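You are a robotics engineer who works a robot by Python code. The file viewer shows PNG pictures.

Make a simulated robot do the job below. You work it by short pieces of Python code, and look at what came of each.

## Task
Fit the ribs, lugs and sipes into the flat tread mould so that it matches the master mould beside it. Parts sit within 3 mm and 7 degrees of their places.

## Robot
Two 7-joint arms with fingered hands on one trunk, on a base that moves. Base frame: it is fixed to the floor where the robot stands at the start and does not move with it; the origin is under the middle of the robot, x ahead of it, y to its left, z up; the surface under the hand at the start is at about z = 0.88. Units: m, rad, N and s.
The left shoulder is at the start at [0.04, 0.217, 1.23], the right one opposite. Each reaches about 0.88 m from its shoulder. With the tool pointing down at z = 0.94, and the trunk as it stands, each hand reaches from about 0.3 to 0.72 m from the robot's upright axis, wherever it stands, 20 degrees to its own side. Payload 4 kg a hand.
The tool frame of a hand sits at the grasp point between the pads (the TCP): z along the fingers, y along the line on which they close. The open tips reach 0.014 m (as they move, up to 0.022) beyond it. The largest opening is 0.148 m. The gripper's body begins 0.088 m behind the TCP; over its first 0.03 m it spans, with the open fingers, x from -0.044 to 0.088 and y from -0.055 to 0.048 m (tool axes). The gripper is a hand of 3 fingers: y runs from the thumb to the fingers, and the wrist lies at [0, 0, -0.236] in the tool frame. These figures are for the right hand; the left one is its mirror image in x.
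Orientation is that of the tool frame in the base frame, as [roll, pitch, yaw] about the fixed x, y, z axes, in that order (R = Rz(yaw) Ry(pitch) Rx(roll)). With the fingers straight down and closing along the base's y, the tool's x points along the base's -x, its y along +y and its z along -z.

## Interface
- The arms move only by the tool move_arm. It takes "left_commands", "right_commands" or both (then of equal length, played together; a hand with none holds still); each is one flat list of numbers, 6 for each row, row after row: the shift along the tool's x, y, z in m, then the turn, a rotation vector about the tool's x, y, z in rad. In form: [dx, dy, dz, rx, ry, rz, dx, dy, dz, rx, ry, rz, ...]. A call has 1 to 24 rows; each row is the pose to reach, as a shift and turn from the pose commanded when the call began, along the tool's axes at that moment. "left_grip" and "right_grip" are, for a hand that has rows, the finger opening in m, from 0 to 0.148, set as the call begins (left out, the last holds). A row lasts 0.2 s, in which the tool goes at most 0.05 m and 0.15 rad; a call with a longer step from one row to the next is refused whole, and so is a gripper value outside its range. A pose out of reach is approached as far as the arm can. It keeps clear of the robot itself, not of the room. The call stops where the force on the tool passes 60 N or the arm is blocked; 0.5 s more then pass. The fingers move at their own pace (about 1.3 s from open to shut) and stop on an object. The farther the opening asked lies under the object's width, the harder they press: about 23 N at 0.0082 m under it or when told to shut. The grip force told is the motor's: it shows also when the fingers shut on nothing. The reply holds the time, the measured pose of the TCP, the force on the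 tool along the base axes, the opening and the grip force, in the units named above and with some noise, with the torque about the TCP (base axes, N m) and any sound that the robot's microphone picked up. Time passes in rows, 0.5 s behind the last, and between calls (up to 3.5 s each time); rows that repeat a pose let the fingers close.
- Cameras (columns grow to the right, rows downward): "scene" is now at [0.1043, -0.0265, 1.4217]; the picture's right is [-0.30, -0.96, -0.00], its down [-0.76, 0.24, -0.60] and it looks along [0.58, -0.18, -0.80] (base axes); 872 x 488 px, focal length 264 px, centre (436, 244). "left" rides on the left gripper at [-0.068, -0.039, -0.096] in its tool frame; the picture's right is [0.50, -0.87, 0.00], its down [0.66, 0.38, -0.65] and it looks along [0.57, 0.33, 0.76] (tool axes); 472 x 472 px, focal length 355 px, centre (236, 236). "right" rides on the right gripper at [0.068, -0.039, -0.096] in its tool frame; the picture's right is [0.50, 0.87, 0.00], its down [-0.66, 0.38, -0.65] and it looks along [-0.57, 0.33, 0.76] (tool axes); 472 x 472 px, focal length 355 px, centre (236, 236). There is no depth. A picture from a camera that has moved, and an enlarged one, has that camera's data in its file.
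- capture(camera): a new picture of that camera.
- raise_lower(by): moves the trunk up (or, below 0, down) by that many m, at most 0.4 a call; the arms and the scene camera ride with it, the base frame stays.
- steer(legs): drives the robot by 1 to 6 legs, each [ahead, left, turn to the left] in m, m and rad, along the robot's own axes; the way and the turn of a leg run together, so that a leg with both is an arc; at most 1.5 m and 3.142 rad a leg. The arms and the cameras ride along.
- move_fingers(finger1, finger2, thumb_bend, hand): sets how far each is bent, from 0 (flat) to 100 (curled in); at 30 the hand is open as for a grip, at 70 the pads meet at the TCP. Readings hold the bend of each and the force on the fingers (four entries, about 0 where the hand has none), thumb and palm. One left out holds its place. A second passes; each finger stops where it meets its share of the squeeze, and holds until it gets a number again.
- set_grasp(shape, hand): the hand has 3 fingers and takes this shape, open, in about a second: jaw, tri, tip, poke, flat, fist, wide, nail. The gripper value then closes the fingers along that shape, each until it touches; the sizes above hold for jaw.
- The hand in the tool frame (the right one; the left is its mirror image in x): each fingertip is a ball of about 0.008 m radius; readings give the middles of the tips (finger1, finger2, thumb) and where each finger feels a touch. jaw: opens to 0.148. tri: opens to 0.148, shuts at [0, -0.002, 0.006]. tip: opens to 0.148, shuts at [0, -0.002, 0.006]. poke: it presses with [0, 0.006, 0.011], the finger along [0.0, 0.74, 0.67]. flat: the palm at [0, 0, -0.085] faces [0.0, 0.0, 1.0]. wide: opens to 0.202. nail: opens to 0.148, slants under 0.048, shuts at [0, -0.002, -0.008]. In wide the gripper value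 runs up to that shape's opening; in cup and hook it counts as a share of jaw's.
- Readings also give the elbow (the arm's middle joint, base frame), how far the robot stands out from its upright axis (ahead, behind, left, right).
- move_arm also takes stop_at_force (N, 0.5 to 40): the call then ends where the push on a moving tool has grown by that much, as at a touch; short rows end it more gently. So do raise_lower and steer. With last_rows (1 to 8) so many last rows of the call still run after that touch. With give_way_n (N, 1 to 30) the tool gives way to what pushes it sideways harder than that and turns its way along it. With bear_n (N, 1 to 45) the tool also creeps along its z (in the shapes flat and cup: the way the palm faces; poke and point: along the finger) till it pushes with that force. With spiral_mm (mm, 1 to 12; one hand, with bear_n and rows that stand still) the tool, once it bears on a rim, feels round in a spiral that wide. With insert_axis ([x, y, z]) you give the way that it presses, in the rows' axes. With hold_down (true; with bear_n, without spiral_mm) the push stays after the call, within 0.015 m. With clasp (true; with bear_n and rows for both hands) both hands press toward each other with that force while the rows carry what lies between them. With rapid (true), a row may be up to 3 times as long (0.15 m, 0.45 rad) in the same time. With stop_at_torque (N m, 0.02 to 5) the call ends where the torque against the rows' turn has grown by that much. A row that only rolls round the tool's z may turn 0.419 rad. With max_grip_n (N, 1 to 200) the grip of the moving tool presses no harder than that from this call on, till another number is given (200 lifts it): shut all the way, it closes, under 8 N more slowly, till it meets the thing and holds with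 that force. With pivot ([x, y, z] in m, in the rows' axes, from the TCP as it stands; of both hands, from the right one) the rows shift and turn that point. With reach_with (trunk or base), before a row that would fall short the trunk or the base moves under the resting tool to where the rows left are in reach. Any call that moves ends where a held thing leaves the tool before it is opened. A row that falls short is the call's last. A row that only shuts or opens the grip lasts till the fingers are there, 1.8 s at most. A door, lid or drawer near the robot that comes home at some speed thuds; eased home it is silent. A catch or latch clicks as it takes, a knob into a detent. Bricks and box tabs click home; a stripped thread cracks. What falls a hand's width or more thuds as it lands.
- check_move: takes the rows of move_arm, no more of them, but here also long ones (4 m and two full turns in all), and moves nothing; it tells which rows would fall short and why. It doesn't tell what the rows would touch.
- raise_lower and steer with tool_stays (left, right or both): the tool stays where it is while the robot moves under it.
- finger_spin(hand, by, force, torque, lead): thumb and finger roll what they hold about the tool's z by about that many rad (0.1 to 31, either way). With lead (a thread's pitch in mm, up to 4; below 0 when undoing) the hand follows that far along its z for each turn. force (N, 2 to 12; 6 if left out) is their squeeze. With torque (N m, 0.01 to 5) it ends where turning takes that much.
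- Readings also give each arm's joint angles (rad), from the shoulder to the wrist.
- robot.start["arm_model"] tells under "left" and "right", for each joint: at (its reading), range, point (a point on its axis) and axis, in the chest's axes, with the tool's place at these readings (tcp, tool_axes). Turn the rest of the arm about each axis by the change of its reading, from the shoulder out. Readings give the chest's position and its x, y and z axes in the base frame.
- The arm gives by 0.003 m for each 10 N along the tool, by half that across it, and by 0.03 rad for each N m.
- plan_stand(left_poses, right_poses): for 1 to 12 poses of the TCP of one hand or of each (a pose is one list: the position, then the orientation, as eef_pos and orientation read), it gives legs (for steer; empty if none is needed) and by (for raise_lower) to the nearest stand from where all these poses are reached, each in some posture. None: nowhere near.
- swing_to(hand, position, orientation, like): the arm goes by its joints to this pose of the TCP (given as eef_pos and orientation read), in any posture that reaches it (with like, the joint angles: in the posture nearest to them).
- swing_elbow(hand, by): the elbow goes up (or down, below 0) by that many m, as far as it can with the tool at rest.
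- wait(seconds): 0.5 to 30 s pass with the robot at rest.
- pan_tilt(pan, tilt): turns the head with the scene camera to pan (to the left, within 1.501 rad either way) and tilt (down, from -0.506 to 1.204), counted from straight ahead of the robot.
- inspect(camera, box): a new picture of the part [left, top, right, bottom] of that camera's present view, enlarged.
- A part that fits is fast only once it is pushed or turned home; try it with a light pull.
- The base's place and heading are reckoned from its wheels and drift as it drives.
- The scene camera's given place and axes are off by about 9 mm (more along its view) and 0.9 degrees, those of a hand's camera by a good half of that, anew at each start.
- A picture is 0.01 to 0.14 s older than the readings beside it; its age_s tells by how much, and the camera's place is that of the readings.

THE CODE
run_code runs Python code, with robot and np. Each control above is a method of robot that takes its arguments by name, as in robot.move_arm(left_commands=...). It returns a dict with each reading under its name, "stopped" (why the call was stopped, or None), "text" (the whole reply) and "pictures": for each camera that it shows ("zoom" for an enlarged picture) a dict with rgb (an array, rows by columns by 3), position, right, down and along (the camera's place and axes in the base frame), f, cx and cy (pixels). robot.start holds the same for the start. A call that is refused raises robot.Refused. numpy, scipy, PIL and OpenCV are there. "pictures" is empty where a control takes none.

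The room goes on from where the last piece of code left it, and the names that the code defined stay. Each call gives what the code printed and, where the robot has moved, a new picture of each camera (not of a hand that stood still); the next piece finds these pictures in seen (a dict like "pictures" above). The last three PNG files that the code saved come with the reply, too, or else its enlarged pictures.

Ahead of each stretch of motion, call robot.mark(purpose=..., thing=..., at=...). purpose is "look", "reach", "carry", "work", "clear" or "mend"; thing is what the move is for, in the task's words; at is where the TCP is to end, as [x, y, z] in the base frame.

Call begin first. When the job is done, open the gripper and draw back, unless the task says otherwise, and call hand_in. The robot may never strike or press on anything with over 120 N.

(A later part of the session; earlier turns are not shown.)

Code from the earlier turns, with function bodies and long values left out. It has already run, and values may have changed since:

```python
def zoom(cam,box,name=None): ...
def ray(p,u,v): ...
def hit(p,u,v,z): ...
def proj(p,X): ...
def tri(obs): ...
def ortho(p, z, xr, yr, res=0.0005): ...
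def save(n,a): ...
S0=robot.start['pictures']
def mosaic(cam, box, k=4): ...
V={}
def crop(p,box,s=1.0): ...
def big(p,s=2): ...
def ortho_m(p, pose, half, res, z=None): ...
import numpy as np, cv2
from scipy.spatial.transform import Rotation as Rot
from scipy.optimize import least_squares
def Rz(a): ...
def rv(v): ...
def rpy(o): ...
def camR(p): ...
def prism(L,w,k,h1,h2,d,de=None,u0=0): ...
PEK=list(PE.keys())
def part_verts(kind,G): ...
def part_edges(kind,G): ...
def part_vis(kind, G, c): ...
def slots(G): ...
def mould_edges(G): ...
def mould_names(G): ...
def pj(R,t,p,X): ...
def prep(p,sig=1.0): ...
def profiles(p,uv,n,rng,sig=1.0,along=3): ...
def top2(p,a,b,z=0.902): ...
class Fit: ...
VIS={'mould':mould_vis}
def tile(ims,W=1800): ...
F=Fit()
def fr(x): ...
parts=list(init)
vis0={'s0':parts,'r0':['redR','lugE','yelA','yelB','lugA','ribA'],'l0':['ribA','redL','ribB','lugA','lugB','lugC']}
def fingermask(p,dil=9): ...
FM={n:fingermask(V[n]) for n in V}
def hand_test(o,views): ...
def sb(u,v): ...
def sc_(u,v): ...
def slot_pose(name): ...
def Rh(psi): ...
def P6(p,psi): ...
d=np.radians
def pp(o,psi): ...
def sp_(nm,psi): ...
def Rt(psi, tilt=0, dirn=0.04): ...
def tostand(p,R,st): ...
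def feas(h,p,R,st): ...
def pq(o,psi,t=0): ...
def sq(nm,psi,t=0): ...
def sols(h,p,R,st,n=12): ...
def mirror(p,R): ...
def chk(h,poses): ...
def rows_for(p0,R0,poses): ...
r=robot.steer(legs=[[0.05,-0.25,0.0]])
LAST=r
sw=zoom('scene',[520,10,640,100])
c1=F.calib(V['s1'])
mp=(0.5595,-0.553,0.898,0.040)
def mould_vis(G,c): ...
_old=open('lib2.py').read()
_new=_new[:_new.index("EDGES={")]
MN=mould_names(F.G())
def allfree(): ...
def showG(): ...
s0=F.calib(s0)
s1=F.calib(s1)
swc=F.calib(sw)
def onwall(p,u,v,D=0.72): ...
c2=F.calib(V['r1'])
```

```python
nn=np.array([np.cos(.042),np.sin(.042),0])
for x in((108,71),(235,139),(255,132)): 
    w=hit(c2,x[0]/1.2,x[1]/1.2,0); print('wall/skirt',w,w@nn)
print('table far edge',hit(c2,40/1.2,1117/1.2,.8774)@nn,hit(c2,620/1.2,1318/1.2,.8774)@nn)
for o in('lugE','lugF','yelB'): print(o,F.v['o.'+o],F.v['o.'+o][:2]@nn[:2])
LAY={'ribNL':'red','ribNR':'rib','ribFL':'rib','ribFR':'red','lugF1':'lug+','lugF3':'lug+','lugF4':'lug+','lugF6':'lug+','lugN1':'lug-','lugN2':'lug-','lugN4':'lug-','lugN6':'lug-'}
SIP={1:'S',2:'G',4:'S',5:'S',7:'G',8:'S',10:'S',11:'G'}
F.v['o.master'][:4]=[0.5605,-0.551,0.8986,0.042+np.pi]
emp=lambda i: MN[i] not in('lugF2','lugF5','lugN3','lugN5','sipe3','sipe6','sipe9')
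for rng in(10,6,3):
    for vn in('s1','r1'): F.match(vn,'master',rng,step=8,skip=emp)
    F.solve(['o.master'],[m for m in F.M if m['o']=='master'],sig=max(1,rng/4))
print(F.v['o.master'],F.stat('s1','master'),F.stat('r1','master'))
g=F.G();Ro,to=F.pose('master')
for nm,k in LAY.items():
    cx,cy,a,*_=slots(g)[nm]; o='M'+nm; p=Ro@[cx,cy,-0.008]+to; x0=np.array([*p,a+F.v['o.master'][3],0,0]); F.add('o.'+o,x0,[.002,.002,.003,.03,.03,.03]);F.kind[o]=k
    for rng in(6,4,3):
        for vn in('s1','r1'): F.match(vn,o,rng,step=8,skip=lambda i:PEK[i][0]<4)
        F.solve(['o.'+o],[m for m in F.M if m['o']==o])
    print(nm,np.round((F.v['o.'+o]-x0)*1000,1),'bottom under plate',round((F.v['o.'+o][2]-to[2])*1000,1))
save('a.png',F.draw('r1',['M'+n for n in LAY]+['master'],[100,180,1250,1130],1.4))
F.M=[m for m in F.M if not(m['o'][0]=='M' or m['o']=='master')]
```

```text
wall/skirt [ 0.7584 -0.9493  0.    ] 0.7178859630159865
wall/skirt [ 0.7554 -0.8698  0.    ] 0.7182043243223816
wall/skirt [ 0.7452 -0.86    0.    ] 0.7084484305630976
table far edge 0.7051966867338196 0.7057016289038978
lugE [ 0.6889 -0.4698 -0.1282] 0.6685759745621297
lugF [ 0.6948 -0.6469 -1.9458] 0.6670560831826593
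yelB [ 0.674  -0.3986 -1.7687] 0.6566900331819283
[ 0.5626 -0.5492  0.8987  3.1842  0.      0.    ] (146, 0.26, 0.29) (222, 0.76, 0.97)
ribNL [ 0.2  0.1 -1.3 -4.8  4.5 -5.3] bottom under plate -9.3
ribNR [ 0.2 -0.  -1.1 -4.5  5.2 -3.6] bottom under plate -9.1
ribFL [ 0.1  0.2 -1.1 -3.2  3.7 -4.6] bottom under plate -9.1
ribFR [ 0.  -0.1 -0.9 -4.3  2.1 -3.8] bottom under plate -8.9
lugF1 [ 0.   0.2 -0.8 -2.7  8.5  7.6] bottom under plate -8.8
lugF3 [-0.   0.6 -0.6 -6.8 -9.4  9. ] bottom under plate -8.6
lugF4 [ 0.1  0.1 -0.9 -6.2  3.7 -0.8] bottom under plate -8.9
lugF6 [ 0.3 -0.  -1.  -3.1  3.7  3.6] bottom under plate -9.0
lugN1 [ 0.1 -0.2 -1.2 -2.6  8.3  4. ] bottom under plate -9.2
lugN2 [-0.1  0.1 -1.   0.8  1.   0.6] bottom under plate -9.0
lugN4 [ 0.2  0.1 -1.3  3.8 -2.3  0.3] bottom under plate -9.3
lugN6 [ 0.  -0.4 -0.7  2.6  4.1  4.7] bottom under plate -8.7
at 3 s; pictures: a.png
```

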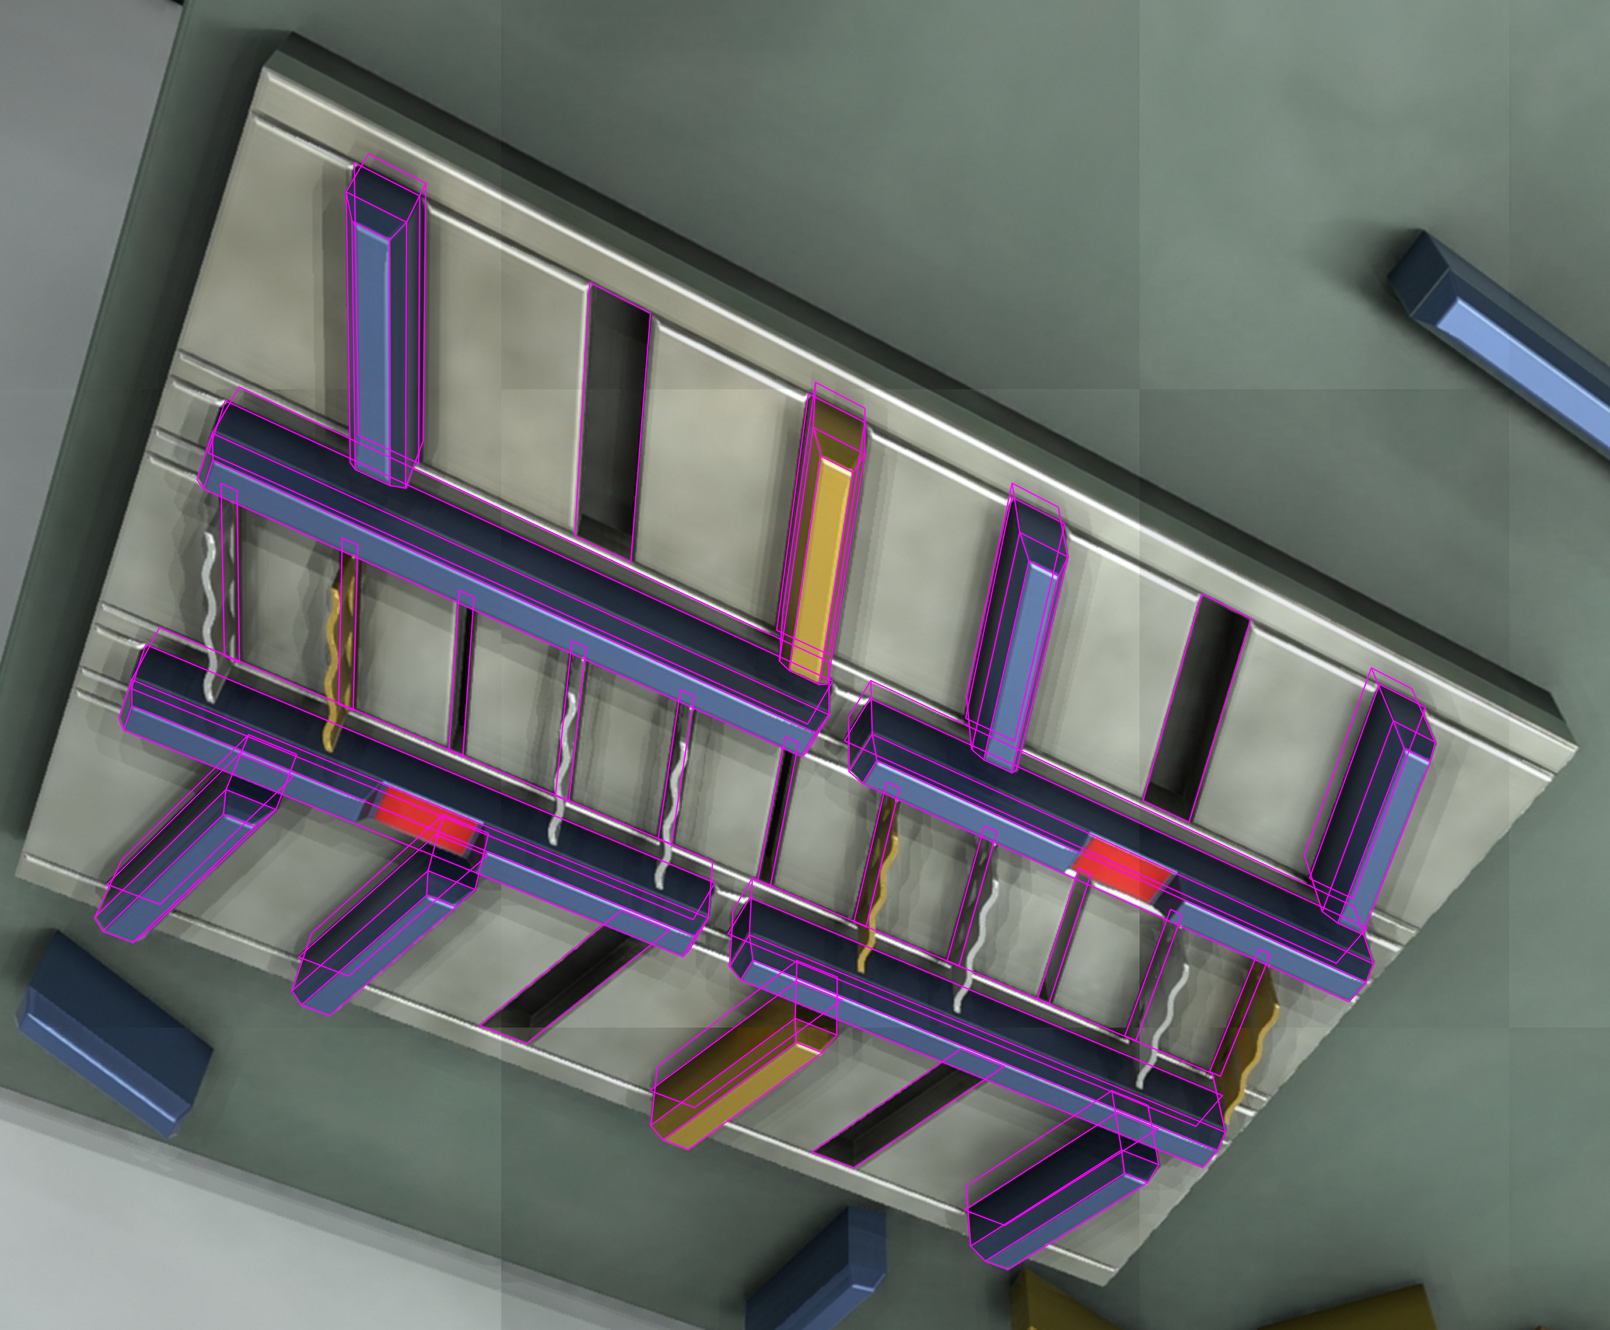

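```python
src4=r'''
from scipy.spatial.transform import Slerp
LOG=[]
def state(h): return np.array(LAST[h+'_eef_pos']),rpy(LAST[h+'_orientation'])
def psi_of(R): return np.arctan2(-R[0,1],R[1,1])
def brief(h,r=None):
    r=r or LAST; p,R=np.array(r[h+'_eef_pos']),rpy(r[h+'_orientation']); zt_=R[:,2]
    print('t',r['t'],h,'p',p,'psi %.2f'%np.degrees(psi_of(R)),'z-axis',np.round(zt_[:2],4),'F',r[h+'_wrist_force'],'T',r[h+'_wrist_torque'],'w',r[h+'_width'],'g',r[h+'_grip_force'],'stop',r['stopped'])
def extra(r):
    keys=('t:','left_','right_','trunk','robot x','stands','chest','head')
    x=[l for l in r['text'].split('\n') if not l.startswith(keys)]
    if x: print('   >>',' | '.join(x))
def arcpath(p0,R0,p1,R1,dpsi=None,up=0.0,down=0.0,h=0.03,v=0.042,w=0.135,vend=0.012,nmax=24):
    # straight up by `up`, an arc over, straight down by `down`; the turn runs along the arc
    Z=np.array([0,0,1.]); a=p0+up*Z; b=p1+down*Z; zt=max(a[2],b[2])
    dist=np.linalg.norm((b-a)[:2]); h=min(h,0.5*dist+0.002)
    c1=a+Z*(h+0.5*(zt-a[2])) if up>0 else a+(b-a)*[.4,.4,.15]
    c2=b+Z*(h+0.5*(zt-b[2]))
    if dpsi is None: dpsi=(psi_of(R1)-psi_of(R0)+np.pi)%(2*np.pi)-np.pi
    rem=Rot.from_matrix(R1@(Rz(dpsi)@R0).T).as_rotvec()
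    P=[];S=[]
    if up>0:
        for t in np.linspace(0,1,40,endpoint=False): P.append(p0+(a-p0)*t);S.append(0)
    for t in np.linspace(0,1,300):
        P.append((1-t)**3*a+3*t*(1-t)**2*c1+3*t*t*(1-t)*c2+t**3*b); S.append(0.35*(3*t*t-2*t**3)+0.65*t)
    if down>0:
        for t in np.linspace(0,1,41)[1:]: P.append(b+(p1-b)*t);S.append(1)
    P=np.array(P);S=np.array(S); ds=np.linalg.norm(np.diff(P,axis=0),axis=1); s=np.r_[0,np.cumsum(ds)]; sm=(s[1:]+s[:-1])/2
    ang=abs(dpsi)+np.linalg.norm(rem)
    for gain in(1,1.15,1.4,1.8,2.5):
        vl=np.minimum(min(v*gain,0.048),np.minimum(np.sqrt((vend*gain)**2+2*0.010*gain*sm),np.sqrt((0.6*vend*gain)**2+2*0.007*gain*(s[-1]-sm))))
        T=np.r_[0,np.cumsum(np.maximum(ds/vl,np.abs(np.diff(S))*ang/min(w*gain,0.147)))]; n=max(2,int(np.ceil(T[-1])))
        if n<=nmax: break
    out=[]
    for t in np.linspace(0,T[-1],n+1)[1:]:
        si=np.interp(t,T,S); out.append((np.array([np.interp(t,T,P[:,k]) for k in range(3)]),rv(rem*si)@Rz(dpsi*si)@R0))
    return out
def play(h,poses,grip=None,ref=None,quiet=False,**kw):
    global LAST
    p0,R0=ref or state(h); a={h+'_commands':rows_for(p0,R0,poses)}
    if grip is not None: a[h+'_grip']=float(grip)
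    LAST=robot.move_arm(**a,**kw); LOG.append((h,poses[-1],LAST['text']))
    if not quiet:
        brief(h); extra(LAST); p,R=state(h); print('   err mm',np.round((p-poses[-1][0])*1000,2),'mrad',np.round(Rot.from_matrix(R@poses[-1][1].T).as_rotvec()*1000,1),'rows',len(poses))
    return LAST
def check(h,poses):
    return robot.check_move(**{h+'_commands':rows_for(*state(h),poses)})['text'].split('\n')[0]
def mark(pu,th,at): robot.mark(purpose=pu,thing=th,at=[float(round(x,4)) for x in at])
def grasp_pose(o,psi_deg,hz=0.0175,along=0.0,yoff=-0.0042,tipz=0.008):
    x=F.v['o.'+o]; a=x[2]+np.pi*np.round((np.radians(psi_deg)-x[2])/np.pi); R=Rh(a)
    c=np.array([x[0],x[1],F.v['G.zt'][0]+hz]); return c-R@np.array([along,yoff,tipz]),R
'''
open('lib4.py','w').write(src4); exec(src4)
pg,Rg=grasp_pose('ribA',104); pre=pg+[0,0,0.035]
path=arcpath(*state('left'),pre,Rg,down=0.01); print(len(path),check('left',path)); print(np.array([p for p,_ in path]))
mark('reach','rib',pg)
play('left',path,grip=0.040); print(LAST['left_fingertips'],LAST['left_joint angles'],list(LAST['pictures']))
```

```text
17 every row is in reach
[[ 0.5048 -0.2386  1.1688]
 [ 0.5086 -0.2126  1.1635]
 [ 0.5137 -0.177   1.1558]
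 [ 0.5194 -0.1366  1.1466]
 [ 0.525  -0.0979  1.1368]
 [ 0.5302 -0.0616  1.1265]
 [ 0.5351 -0.0275  1.1155]
 [ 0.5397  0.0047  1.1035]
 [ 0.544   0.035   1.0903]
 [ 0.548   0.0632  1.0756]
 [ 0.5518  0.0893  1.0589]
 [ 0.5551  0.1127  1.0396]
 [ 0.558   0.1327  1.0165]
 [ 0.5601  0.1473  0.9897]
 [ 0.561   0.1537  0.9661]
 [ 0.5612  0.1551  0.9485]
 [ 0.5612  0.1551  0.9379]]
t 7.3 left p [0.5594 0.1564 0.9373] psi 104.66 z-axis [-0.0025 -0.0007] F [0.7, 0.6, -0.3] T [0.01, -0.03, 0.0] w 0.0396 g 0.0 stop None
   >> left joints allow a turn about the tool's z of: [3.316, -3.142]
   err mm [-1.79  1.3  -0.6 ] mrad [-0.7  2.5  2. ] rows 17
[[-0.0237, 0.0131, 0.0056], [0.0237, 0.0139, 0.0061], [-0.0001, -0.028, 0.0061]] [1.522, 1.042, -1.672, 1.539, -2.112, 1.71, 0.236] []
at 7 s; pictures: scene, left
```

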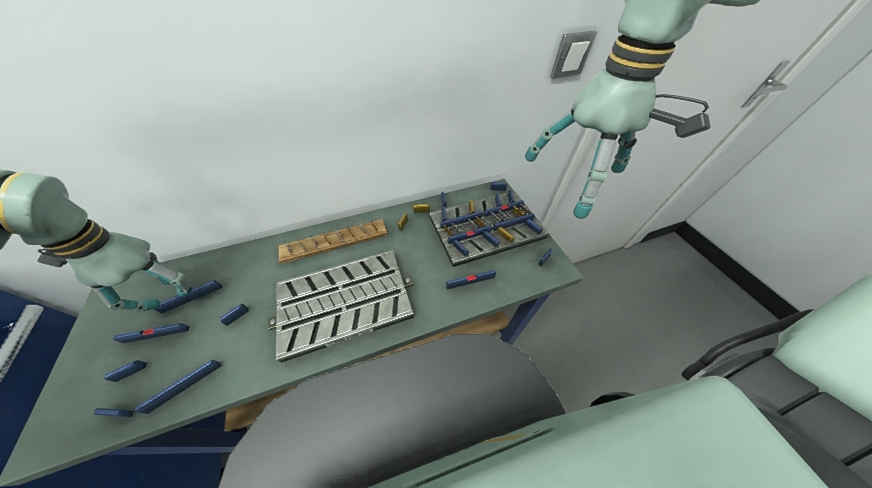

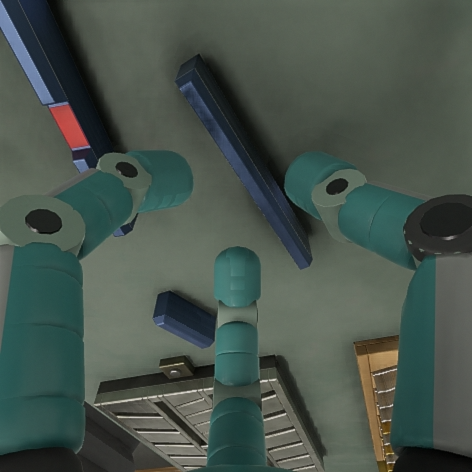

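```python
def shot(h,name,box=(0,0,472,472),k=2):
    p=mosaic(h,list(box),k) if (box[2]-box[0])>472/k+1 or (box[3]-box[1])>472/k+1 else None
    if p is None:
        p=robot.inspect(camera=h,box=list(box))['pictures']['zoom']; p=dict(p,cam=h)
    p['tcp']=state(h) if h!='scene' else None; p['tips']=np.array(LAST[h+'_fingertips']) if h!='scene' else None
    V[name]=p; F.add_view(name,p,pid='%s@%.1f'%(h,LAST['t'])); FM[name]=fingermask(p); return p
p=shot('left','l2',k=3)
a=zoom('scene',[0,165,230,325]); ha=dict(a,cam='scene',pid='x',R0=camR(a))
save('a.png',F.draw('l2',['ribA','redL','lugA','mould']))
save('b.png',big(a))
```

```text
at 7 s; pictures: a.png, b.png
```

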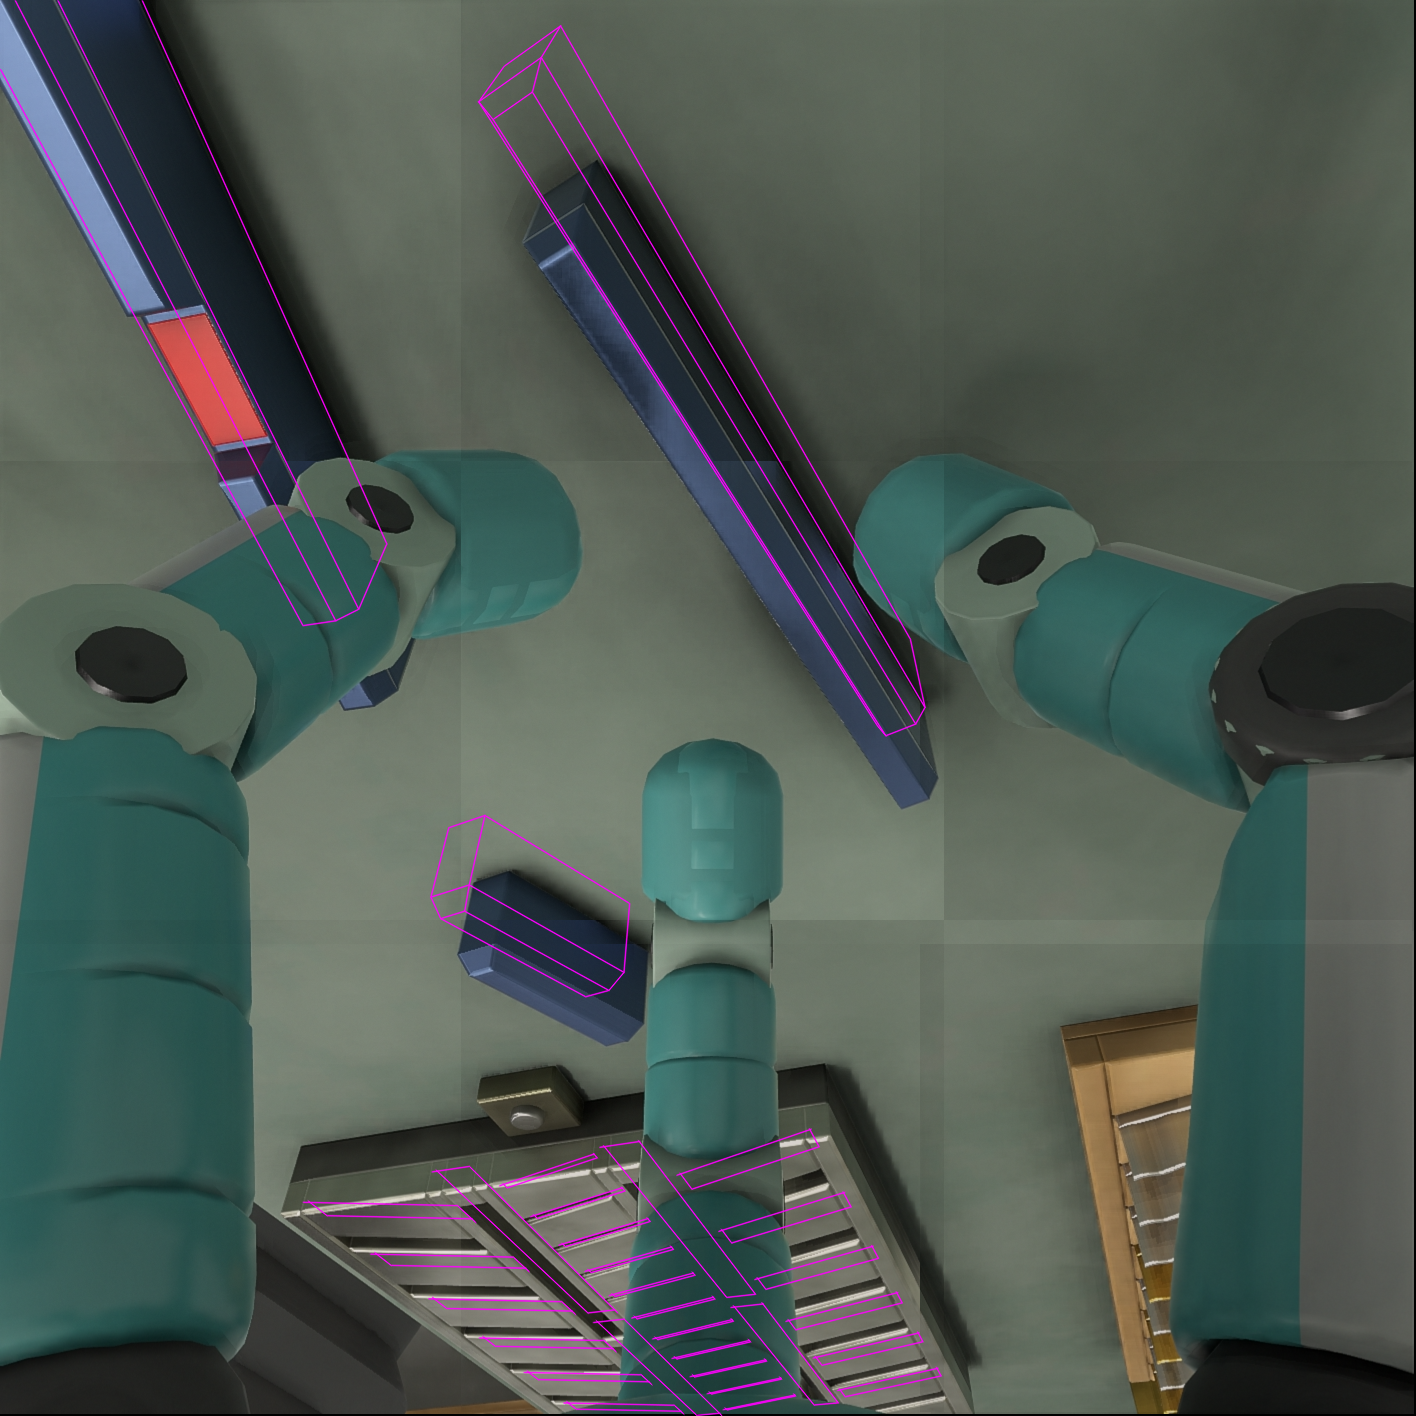

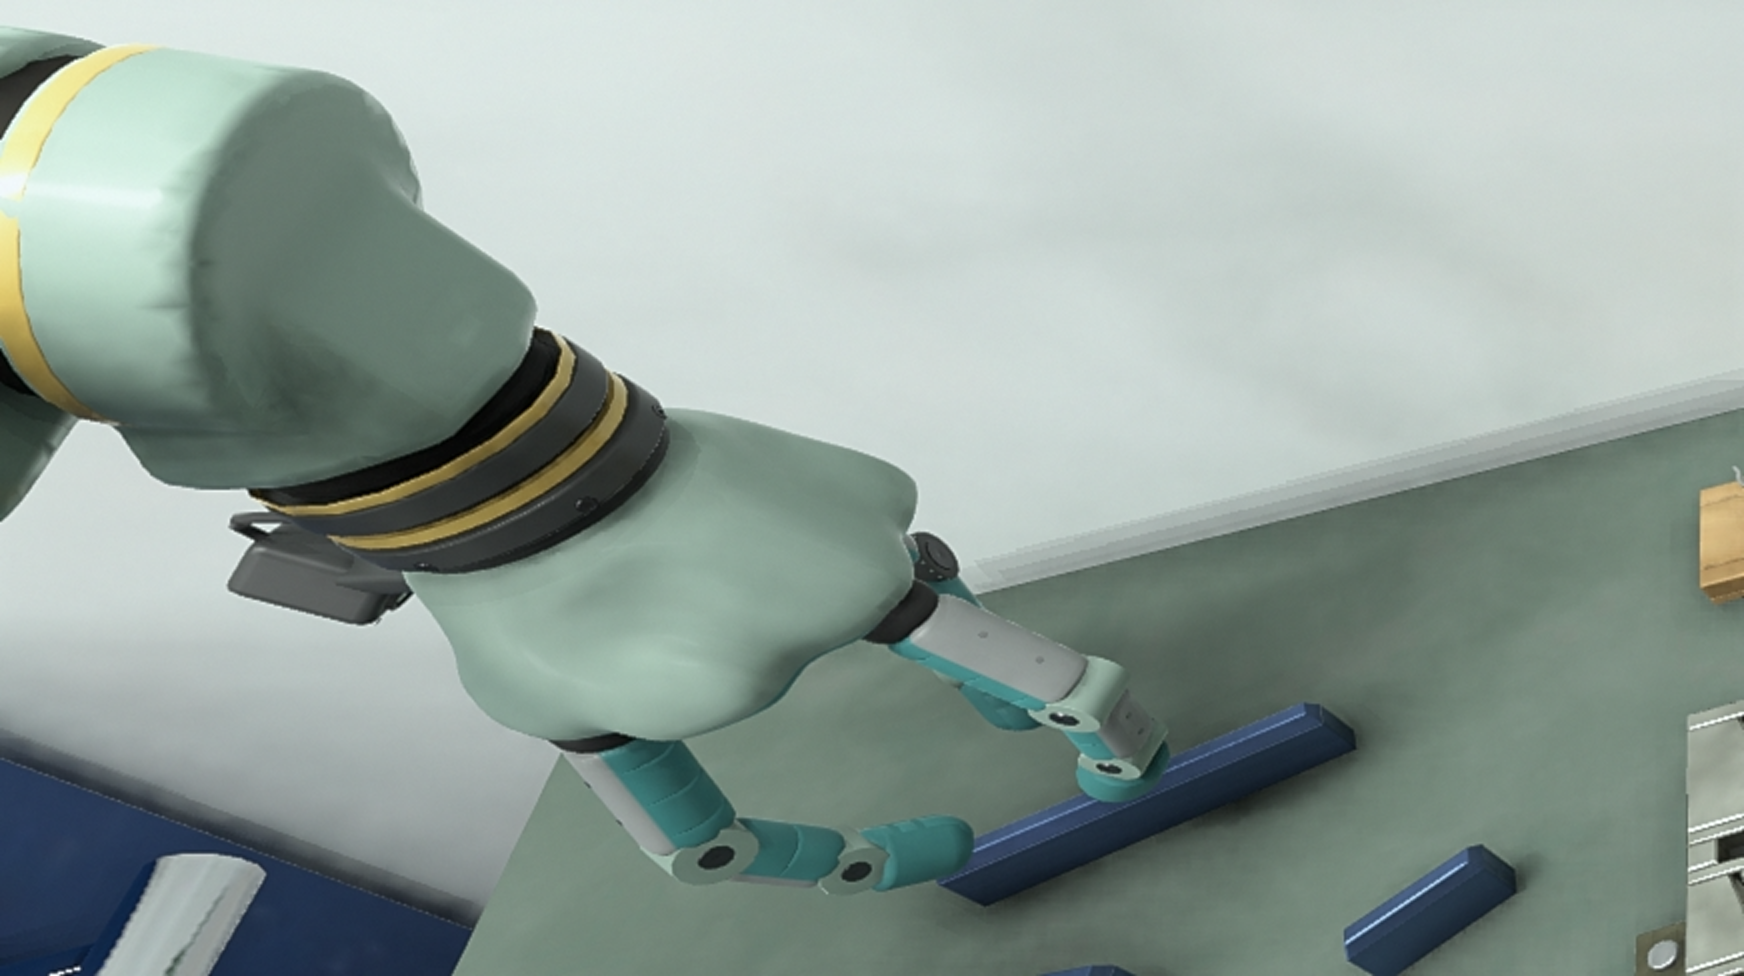

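```python
p=V['l2']; g=F.G(); print(p['position'],p['along'],p['f'],p['cx'],p['cy']); print(seen['left']['position'],seen['left']['along'])
pt,Rt_=state('left'); print('cam in tool',Rt_.T@(p['position']-pt), Rt_.T@p['along'])
def W(o,x): Ro,to=F.pose(o); return Ro@np.array(x)+to
L,w=g['rL']/2,g['rw']/2
# ribA: local +x points to -y (far end), local +y points to +x
cor=[(W('ribA',[-L,w,0]),(599,160)),(W('ribA',[-L,-w,g['h1']]),(523,241)),(W('ribA',[-L,w,g['h1']]),(584,204)),(W('ribA',[L-g['rde'],-w+g['d'],g['h2']]),(902,808)),
     (W('redL',[L-g['rde'],-w+g['d'],g['h2']]),(344,709)),(W('mould',[-.0865,.132,0]),(283,1216)),(W('mould',[.0865,.132,-.0212]),(826,1065)),(W('mould',[-.0865,.132,-.0212]),(302,1146))]
def ff(x):
    R=rv(x[3:])@p['R0'];t=p['position']+x[:3]
    return np.concatenate([pj(R,t,p,X)-uv for X,uv in cor])
sol=least_squares(ff,np.zeros(6),x_scale=.001); print(sol.x,np.round(sol.fun,1))
print('in camera axes',p['R0'].T@sol.x[:3],p['R0'].T@sol.x[3:])
print(np.round(ff(np.zeros(6)),0))
```

```text
[0.5823 0.2308 1.0334] [-0.1749 -0.6326 -0.7544] 1065.3000000000002 708.0 708.0
[0.5823 0.2308 1.0334] [-0.1749 -0.6326 -0.7544]
cam in tool [-0.0662 -0.0407 -0.0962] [0.5678 0.3273 0.7553]
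[ 0.0002  0.0182  0.0042 -0.0082  0.0122 -0.0046] [-1.1 -1.   0.7  1.5 -0.3 -0.1  0.1 -0.1  0.8 -0.4 -1.6 -1.4  1.4  0.2 -0.1  1.2]
in camera axes [-0.0046 -0.0105 -0.0147] [-0.0111 -0.0103 -0.0028]
[ -63. -130.  -75. -132.  -71. -142.  -23.  -42.  -74.  -54.  -52.    5.  -20.   -7.  -47.    4.]
at 7 s; pictures: none, as the robot has not moved
```

```python
tipsW=pt+p['tips']@Rt_.T
print('nominal',proj(p,tipsW), 1065.3*0.008/((tipsW-p['position'])@p['along']))
print('fitted',proj(F.calib(p),tipsW))
q=dict(p);q['position']=p['position']+np.array([0.0083*np.cos(1.827)+0.0085*np.sin(1.827),0.0083*np.sin(1.827)-0.0085*np.cos(1.827),0.006]);R=rv(sol.x[3:])@p['R0'];q.update(right=R[:,0],down=R[:,1],along=R[:,2])
print('big offset',proj(q,tipsW))
for h in('left','right'):
    pp_=S0[h]; T=np.array(robot.start[h+'_eef_pos'])+np.array(robot.start[h+'_fingertips'])@rpy(robot.start[h+'_orientation']).T
    print(h,proj(pp_,T).round(1).tolist(),355.1*.008/((T-pp_['position'])@pp_['along']))
r=robot.capture(camera='left'); print(r['pictures']['left']['position'],r['pictures']['left']['age_s'])
print(LAST['text'])
```

```text
nominal [[479.5474 540.9147]
 [690.1676 798.1454]
 [904.5893 537.6401]] [71.8404 58.3003 71.6445]
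fitted [[508.685  511.6787]
 [705.0409 760.5569]
 [909.9414 509.3414]]
big offset [[486.0969 582.1519]
 [680.7572 810.7471]
 [872.3222 579.6912]]
left [[-10.8, 103.6], [236.0, 341.9], [480.2, 97.4]] [27.7727 15.5757 27.7939]
right [[484.4, 99.2], [238.9, 338.4], [-3.7, 95.8]] [27.6403 15.4369 27.5687]
[0.5823 0.2308 1.0334] 0.019
t: 7.3
left_eef_pos: [0.5594, 0.1564, 0.9373]
left_orientation: [3.139, 0.0, -1.315]
left_wrist_force: [0.7, 0.6, -0.3]
left_wrist_torque: [0.01, -0.03, 0.0]
left_width: 0.0396
left_grip_force: 0.0
left_shape: jaw
left_bend: [59.0, 59.0, 59.0]
left_finger forces: [0.1, 0.0, 0.0, 0.0, 0.0, 0.0]
left_fingertips: [[-0.0237, 0.0131, 0.0056], [0.0237, 0.0139, 0.0061], [-0.0001, -0.028, 0.0061]]
left_joint angles: [1.522, 1.042, -1.672, 1.539, -2.112, 1.71, 0.236]
left_elbow: [0.3029, 0.2617, 1.2183]
right_eef_pos: [0.4321, -0.6084, 1.1401]
right_orientation: [3.139, -0.001, 3.138]
right_wrist_force: [0.5, 0.2, 1.5]
right_wrist_torque: [-0.02, 0.01, -0.02]
right_width: 0.1479
right_grip_force: 0.2
right_shape: jaw
right_bend: [30.0, 30.0, 30.0]
right_finger forces: [0.2, 0.0, 0.0, 0.1, 0.0, 0.0]
right_fingertips: [[0.0707, 0.0409, 0.0058], [-0.0712, 0.0416, 0.0067], [0.0005, -0.0819, 0.0067]]
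right_joint angles: [-0.361, 2.224, 0.428, 2.044, -1.477, 1.538, 1.777]
right_elbow: [0.1965, -0.7515, 1.4357]
left joints allow a turn about the tool's z of: [3.316, -3.142]
trunk travel left (down, up): [-0.4, 0.106]
robot x, y, heading: [0.0495, -0.2516, -0.0]
stands out: [0.579, 0.276, 0.584, 0.58]
chest position: [0.054, -0.254, 1.2295]
chest axes: [[1.0, -0.0027, -0.0037], [0.0027, 1.0, -0.0002], [0.0037, 0.0002, 1.0]]
head pan, tilt: [-0.3, 0.918]
at 7 s; pictures: none, as the robot has not moved
```

```python
pid=p['pid']; F.pr['n.'+pid][1][:]=[.03]*3+[.02]*3
R,t=F.cam(p)
def f2(x):
    F.v['n.'+pid][:]=x; R,t=F.cam(p); return np.concatenate([pj(R,t,p,X)-uv for X,uv in cor])
s_=least_squares(f2,np.zeros(6),x_scale=.001); f2(s_.x)
def bodymask(p,polys=()):
    m=fingermask(p,15).astype(np.uint8)
    for q in polys: cv2.fillPoly(m,[np.array(q,np.int32)],1)
    return m>0
FM['l2']=bodymask(p,[[(0,560),(280,450),(600,440),(600,640),(420,660),(260,790),(260,1416),(0,1416)],[(630,730),(795,730),(810,1416),(610,1416)],[(845,440),(1416,560),(1416,1416),(1160,1416),(1200,830),(990,730),(845,600)]])
vis0['l2']=['ribA','redL','lugA']
for rng in(8,5,4):
    F.match('l2','mould',rng,step=25,mask=FM['l2'])
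    for o in vis0['l2']: F.match('l2',o,rng+2,step=14,mask=FM['l2'])
    print(F.solve(['n.'+pid],[m for m in F.M if m['v']=='l2'],sig=1.5))
print(F.v['n.'+pid],F.sd['n.'+pid])
F.pr['n.'+pid][1][:]=[.0006]*3+[.0015]*3
F.pr['cam.left'][1][:]=[.004,.004,.007,.007,.007,.007];F.pr['cam.right'][1][:]=[.004,.004,.007,.007,.007,.007];F.pr['cam.scene'][1][:]=[.007,.007,.012,.012,.012,.012]
for k in F.pr:
    if k.startswith('G.') and k[2:] not in('c','cz','lk','sk'): F.pr[k][1][:]=0.02
    if k.startswith('o.') and len(F.v[k])==3: F.pr[k][1][:]=[.05,.05,.2]
F.pr['o.mould'][1][:]=[.05,.05,.05,.1,0,0]
def allfree(): return [n for n in F.v if not n.startswith(('o.master','o.M'))]
print(F.solve(allfree(),iters=5)); showG()
for n in F.v:
    if n[:2] in('ca','ep','n.') or n=='o.mould': print(n,F.v[n],F.sd[n])
print('tips',proj(F.calib(p),tipsW))
```

```text
0.6737478279109462
0.6728015575642757
0.6812772039187645
[-0.      0.0158 -0.0036 -0.0011 -0.002   0.0005] [0.0001 0.0002 0.0003 0.0008 0.0016 0.0007]
0.34520904971087024
{'rL': 115.07, 'rw': 9.11, 'h1': 19.66, 'h2': 24.82, 'd': 1.75, 'rde': 1.83, 'lL': 43.57, 'lw': 9.14, 'lk': 352.08, 'ld': 1.75, 'lde': 1.88, 'rx': 26.01, 'ry': 62.02, 'sRL': 116.1, 'sRw': 10.39, 'lx': 57.0, 'lp': 40.04, 'lyF': -0.02, 'lyN': -0.01, 'sLL': 44.85, 'sLw': 10.2, 'sp': 22.01, 'sy': 0.04, 'sk': 306.69, 'sSL': 34.25, 'sSw': 2.71, 'c': 0.8, 'cz': 0.8, 'zt': 882.0}
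cam.scene [ 0.0005 -0.0022  0.0158  0.0077  0.0029  0.0035] [0.0012 0.0022 0.003  0.0013 0.0025 0.0031]
cam.left [ 0.0015 -0.0007 -0.0086 -0.0105 -0.0092 -0.0011] [0.0013 0.0023 0.0027 0.0012 0.0026 0.0029]
cam.right [-0.0014  0.0011  0.0062  0.0022 -0.     -0.0016] [0.0019 0.0026 0.0031 0.0014 0.0026 0.0029]
n.s0 [ 0.0002 -0.     -0.     -0.0003 -0.0002 -0.0002] [0.0004 0.0004 0.0004 0.0011 0.0011 0.0012]
n.r0 [-0.0001  0.0001  0.0002 -0.0005  0.0003  0.0006] [0.0004 0.0004 0.0004 0.0011 0.0012 0.0012]
n.l0 [-0.     -0.0001 -0.0003 -0.0002 -0.0004  0.    ] [0.0004 0.0004 0.0004 0.0012 0.0012 0.0011]
o.mould [ 0.4619 -0.1699  0.9029  0.0396  0.      0.    ] [0.0007 0.0007 0.0034 0.0037 0.     0.    ]
ep.A [ 0.0018 -0.0019 -0.0001 -0.0002  0.0001  0.0018] [0.0012 0.0011 0.0004 0.0005 0.0005 0.001 ]
n.s1 [-0.0002 -0.      0.      0.0002  0.0001  0.0001] [0.0004 0.0004 0.0004 0.0011 0.0011 0.0012]
n.r1 [ 0.0002 -0.0001 -0.0002  0.0005 -0.0002 -0.0005] [0.0004 0.0004 0.0004 0.0012 0.0012 0.0012]
n.l1 [-0.      0.0001  0.0003  0.0011  0.0001 -0.0004] [0.0004 0.0004 0.0004 0.0011 0.0012 0.001 ]
n.left@7.3 [-0.      0.0001  0.     -0.0004 -0.0004  0.0001] [0.0006 0.0006 0.0006 0.0012 0.0012 0.001 ]
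tips [[493.4595 547.0942]
 [691.3172 786.8441]
 [890.1939 543.8323]]
at 7 s; pictures: none, as the robot has not moved
```

```python
_t=open('lib2b.py').read()
_t=_t.replace("            for k in range(6):\n","""            AX=np.zeros((len(idx),len(idx)));bX=np.zeros(len(idx))
            for fn,deps in getattr(s,'X',{}).values():
                js=[j for j,(n,i) in enumerate(idx) if n in deps]
                if not js: continue
                e0=fn(s.v);Jx=np.zeros((len(e0),len(idx)))
                for j in js:
                    n,i=idx[j];v=dict(s.v);v[n]=s.v[n].copy();v[n][i]+=1e-6;Jx[:,j]=(fn(v)-e0)/1e-6
                AX+=Jx.T@Jx;bX-=Jx.T@e0
            for k in range(6):
""").replace("+np.diag(1/ps**2); dx=np.linalg.solve(A,-(J.T@(w*r0))+pm/ps**2)","+np.diag(1/ps**2)+AX; dx=np.linalg.solve(A,-(J.T@(w*r0))+pm/ps**2+bX)")
open('lib2c.py','w').write(_t); exec(_t); F.__class__=Fit; F.X={}
# nominal camera in the tool frame
def nomcam(h):
    sx=1 if h=='right' else -1; a=np.radians(30); al=np.array([-sx*0.6547*np.cos(a),0.6547*np.sin(a),0.7559]); ri=np.array([0.5,sx*0.866,0]); dn=np.cross(al,ri)
    return np.stack([ri,dn,al],1),np.array([sx*0.0675,-0.039,-0.096])
for h in('left','right'):
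    R,t=nomcam(h); pp_=S0[h]; Rr=rpy(robot.start[h+'_orientation']); print(h,Rr.T@(pp_['position']-robot.start[h+'_eef_pos']),np.round(Rot.from_matrix(R.T@Rr.T@camR(pp_)).as_rotvec(),4))
def toolcam(h,v=None):
    v=v or F.v; R,t=nomcam(h); c=v['cam.'+h]; return R@rv(c[3:]),t+R@c[:3]
def tipobs(h,p,obs):
    def fn(v):
        R,t=toolcam(h,v); uv=pj(R,t,p,p['tips']); return np.array([(f(uv)-x)/s for f,x,s in obs])
    return fn,['cam.'+h]
F.X['tipsL2']=tipobs('left',p,[(lambda u:u[1,0],712.5,3),(lambda u:(u[0,0]+u[2,0])/2,717,6),(lambda u:(u[0,1]+u[2,1])/2,539,8),(lambda u:u[1,1],795,8),(lambda u:u[2,0]-u[0,0],409,16)])
for k,x in dict(rx=.026,ry=.062,lx=.057,lp=.040,sp=.022).items(): F.pr['G.'+k]=(np.array([x]),np.array([x*0.002]))
print(F.solve(allfree(),iters=4)); showG()
for n in F.v:
    if n[:2] in('ca','ep') or n in('o.mould','G.zt','o.ribA','n.'+pid): print(n,F.v[n],F.sd[n])
print(F.X['tipsL2'][0](F.v))
R,t=toolcam('left'); q=dict(p,position=t,right=R[:,0],down=R[:,1],along=R[:,2])
def onside(uv,ang,off):
    er=np.array([np.cos(ang),np.sin(ang),0]); el=np.cross([0,0,1],er); el*=np.sign(el@t); dd=ray(q,*uv); X=t+dd*(off-t@el)/(dd@el); return np.round([X@er*1000,X[2]*1000],1)
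for off in(0.009,0.0105):
    print(off,'finger PIP,DIP',onside((131,664),d(150),off+.001),onside((379,508),d(150),off),'thumb',onside((1340,660),d(-90),off+.002),onside((1011,559),d(-90),off))
```

```text
left [-0.068  -0.0395 -0.0966] [ 0.0014 -0.0006  0.0018]
right [ 0.067  -0.04   -0.0979] [ 0.0011  0.0001 -0.0002]
0.3457624368941833
{'rL': 114.96, 'rw': 9.11, 'h1': 19.65, 'h2': 24.8, 'd': 1.75, 'rde': 1.83, 'lL': 43.54, 'lw': 9.13, 'lk': 352.03, 'ld': 1.75, 'lde': 1.88, 'rx': 26.0, 'ry': 61.98, 'sRL': 116.01, 'sRw': 10.38, 'lx': 56.97, 'lp': 40.01, 'lyF': -0.02, 'lyN': -0.01, 'sLL': 44.81, 'sLw': 10.19, 'sp': 22.0, 'sy': 0.04, 'sk': 306.64, 'sSL': 34.23, 'sSw': 2.71, 'c': 0.8, 'cz': 0.8, 'zt': 882.3}
G.zt [0.8823] [0.0013]
cam.scene [ 0.0003 -0.0025  0.0161  0.0078  0.002   0.0022] [0.0009 0.0013 0.0012 0.0013 0.0019 0.0022]
cam.left [ 0.0005 -0.0005 -0.0085 -0.0106 -0.0079 -0.0022] [0.0005 0.0007 0.0012 0.0012 0.0018 0.0021]
cam.right [-0.0012  0.002   0.0068  0.0022  0.001  -0.0028] [0.0012 0.0015 0.0012 0.0014 0.002  0.0021]
o.mould [ 0.4619 -0.1694  0.9032  0.0413  0.      0.    ] [0.0006 0.0004 0.0013 0.0024 0.     0.    ]
o.ribA [ 0.5679  0.1454 -1.3176] [0.0006 0.0006 0.0027]
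ep.A [ 0.0014 -0.0022 -0.0002 -0.0002  0.0001  0.0018] [0.0009 0.0008 0.0004 0.0005 0.0004 0.001 ]
n.left@7.3 [ 0.0001  0.0003  0.0001 -0.0003 -0.0003  0.0002] [0.0006 0.0006 0.0004 0.0012 0.0012 0.001 ]
[-0.3953 -0.0636  1.0534 -0.7618 -0.7369]
0.009 finger PIP,DIP [ 53.9 -42.8] [ 43.  -10.7] thumb [ 56.4 -44.7] [ 38.3 -16.1]
0.0105 finger PIP,DIP [ 53.6 -44.2] [ 43.  -12.9] thumb [ 56.1 -46.1] [ 38.4 -18.1]
at 7 s; pictures: none, as the robot has not moved
```

```python
def grasp_pose(o,psi_deg,hz=0.018,along=0.0,yoff=-0.0042,tipz=0.006):
    x=F.v['o.'+o]; a=x[2]+np.pi*np.round((np.radians(psi_deg)-x[2])/np.pi); R=Rh(a)
    c=np.array([x[0],x[1],F.v['G.zt'][0]+hz]); return c-R@np.array([along,yoff,tipz]),R
pg,Rg=grasp_pose('ribA',104); print(pg)
mark('reach','rib',pg)
play('left',arcpath(*state('left'),pg,Rg,down=0.012))
def close(h,n=12):
    global LAST
    LAST=robot.move_arm(**{h+'_commands':[0.]*6,h+'_grip':0.0},max_grip_n=n); brief(h); extra(LAST); print('   tips',LAST[h+'_fingertips'],LAST[h+'_finger forces'],LAST[h+'_bend'])
p_,R_=state('left')
if np.linalg.norm(p_-pg)<0.002 and not LAST['stopped']: close('left')
```

```text
[0.5638 0.1443 0.9063]
t 8.5 left p [0.5637 0.1444 0.9071] psi 104.66 z-axis [-0.0025 -0.0007] F [0.1, 0.5, 0.4] T [0.0, 0.01, 0.0] w 0.0396 g 0.1 stop None
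   >> left joints allow a turn about the tool's z of: [3.316, -3.142]
   err mm [-0.09  0.06  0.8 ] mrad [-0.7  2.5  2.6] rows 3
t 10.1 left p [0.5634 0.1446 0.9069] psi 104.66 z-axis [-0.0025 -0.0007] F [-0.2, -0.1, -0.2] T [-0.01, 0.03, 0.0] w 0.0069 g 10.9 stop None
   >> left joints allow a turn about the tool's z of: [3.316, -3.142]
   tips [[-0.0072, 0.0049, 0.0076], [0.0065, 0.0048, 0.0058], [0.0008, -0.0178, 0.0072]] [2.1, 2.0, 0.1, 0.0, 2.4, 0.1] [69.0, 69.0, 66.0]
at 10 s; pictures: scene, left
```

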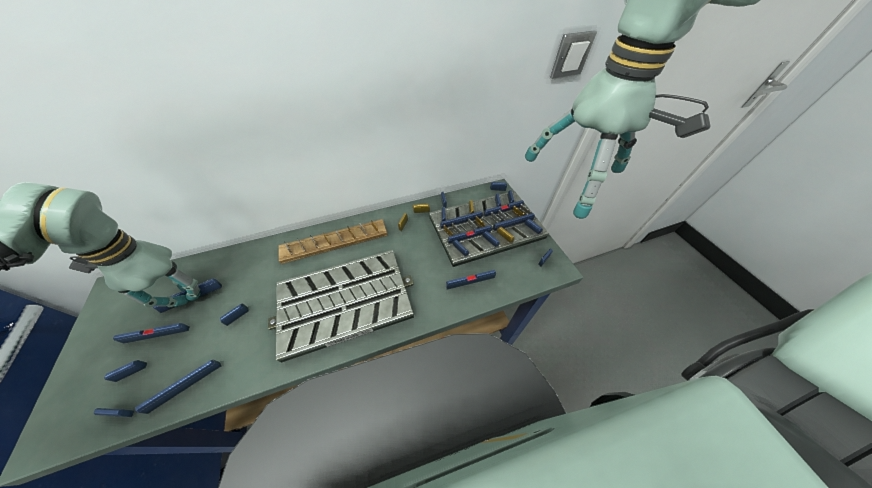

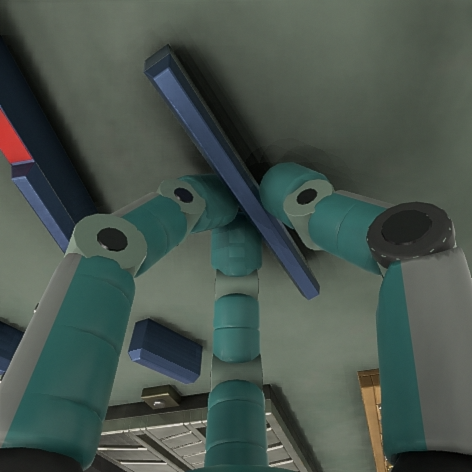

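```python
def toolmask(p,h,grow=0.002):
    # fingers as capsules, from the tip readings
    R,t=toolcam(h); m=np.zeros(p['rgb'].shape[:2],np.uint8)
    for i,tp in enumerate(p['tips']):
        r=np.hypot(tp[0],tp[1]); sx=1 if h=='right' else -1
        er=np.array([[.866*sx,.5,0],[-.866*sx,.5,0],[0,-1,0]][i]); Z=np.array([0,0,1.])
        tl=np.radians(43+(27-r*1000)*0.42) if i<2 else np.radians(24+(28-r*1000)*0.6)
        dip=tp+0.0235*(er*np.sin(tl)-Z*np.cos(tl)); tl2=np.radians(19+(27-r*1000)*0.45) if i<2 else np.radians(33+(28-r*1000)*0.3)
        pip=dip+0.034*(er*np.sin(tl2)-Z*np.cos(tl2)); base=er*0.035-Z*0.095
        for a,b,rad in((tp,dip,.0093),(dip,pip,.0102),(pip,base,.011)):
            for f in np.linspace(0,1,12):
                X=a+(b-a)*f; z=(X-t)@R[:,2]; uv=pj(R,t,p,X); cv2.circle(m,(int(uv[0]),int(uv[1])),int(p['f']*(rad+grow)/z),1,-1)
    return m>0
def free6(o,name,pose,sig=(.003,.003,.002,.05,.08,.05)):
    F.kind[name]=F.kind[o]; F.add('o.'+name,pose,sig)
def fitobj(vn,o,rngs=(20,12,7,4),free=None,**kw):
    for rng in rngs:
        n=F.match(vn,o,rng,step=10,mask=FM[vn],**kw)
        e=F.solve(free or ['o.'+o],[m for m in F.M if m['o']==o and m['v']==vn],sig=max(1,rng/5),iters=2)
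    return n,round(e,2)
def intool(vn,o,h):
    p=V[vn]; R,t=F.cam(p); Ro,to=F.pose(o); Rc,tc=toolcam(h); return Rc@R.T@Ro, Rc@R.T@(to-t)+tc
def show_intool(Ro,to):
    Q=Ro@np.diag([1,-1,-1.]) if Ro[0,0]>0 else Ro@np.diag([-1,1,-1.])
    print('   in tool: bottom centre mm',np.round(to*1000,2),'turn mrad (x,y,z)',np.round(Rot.from_matrix(Q).as_rotvec()*1000,1))
p=shot('left','l3',k=3); FM['l3']=toolmask(p,'left')|fingermask(p,15)
x=F.v['o.ribA']; free6('ribA','h1',[x[0]+0.002,x[1],F.v['G.zt'][0],x[2],0,0])
for o in('redL','lugA'): F.match('l3',o,14,mask=FM['l3'])
F.match('l3','mould',6,step=25,mask=FM['l3'])
for rng in(8,5):
    F.solve(['n.'+p['pid']],[m for m in F.M if m['v']=='l3'],sig=1.5)
    for o in('redL','lugA'): F.match('l3',o,rng,mask=FM['l3'])
    F.match('l3','mould',4,step=25,mask=FM['l3'])
print(F.v['n.'+p['pid']])
print(fitobj('l3','h1'),F.v['o.h1'],F.sd['o.h1']); show_intool(*intool('l3','h1','left'))
im=F.draw('l3',['h1','redL','lugA'],pts=True); im[FM['l3']]=(im[FM['l3']]*0.8+40).astype(np.uint8); save('a.png',im)
```

```text
[ 0.0015 -0.001   0.0002 -0.0006 -0.      0.0027]
(79, np.float64(0.54)) [ 0.5677  0.1438  0.8813 -1.3164 -0.204   0.0101] [0.0001 0.0002 0.0004 0.0021 0.0065 0.0066]
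   in tool: bottom centre mm [ 1.82 -2.74 26.09] turn mrad (x,y,z) [-201.   -10.6    3.8]
at 10 s; pictures: a.png
```

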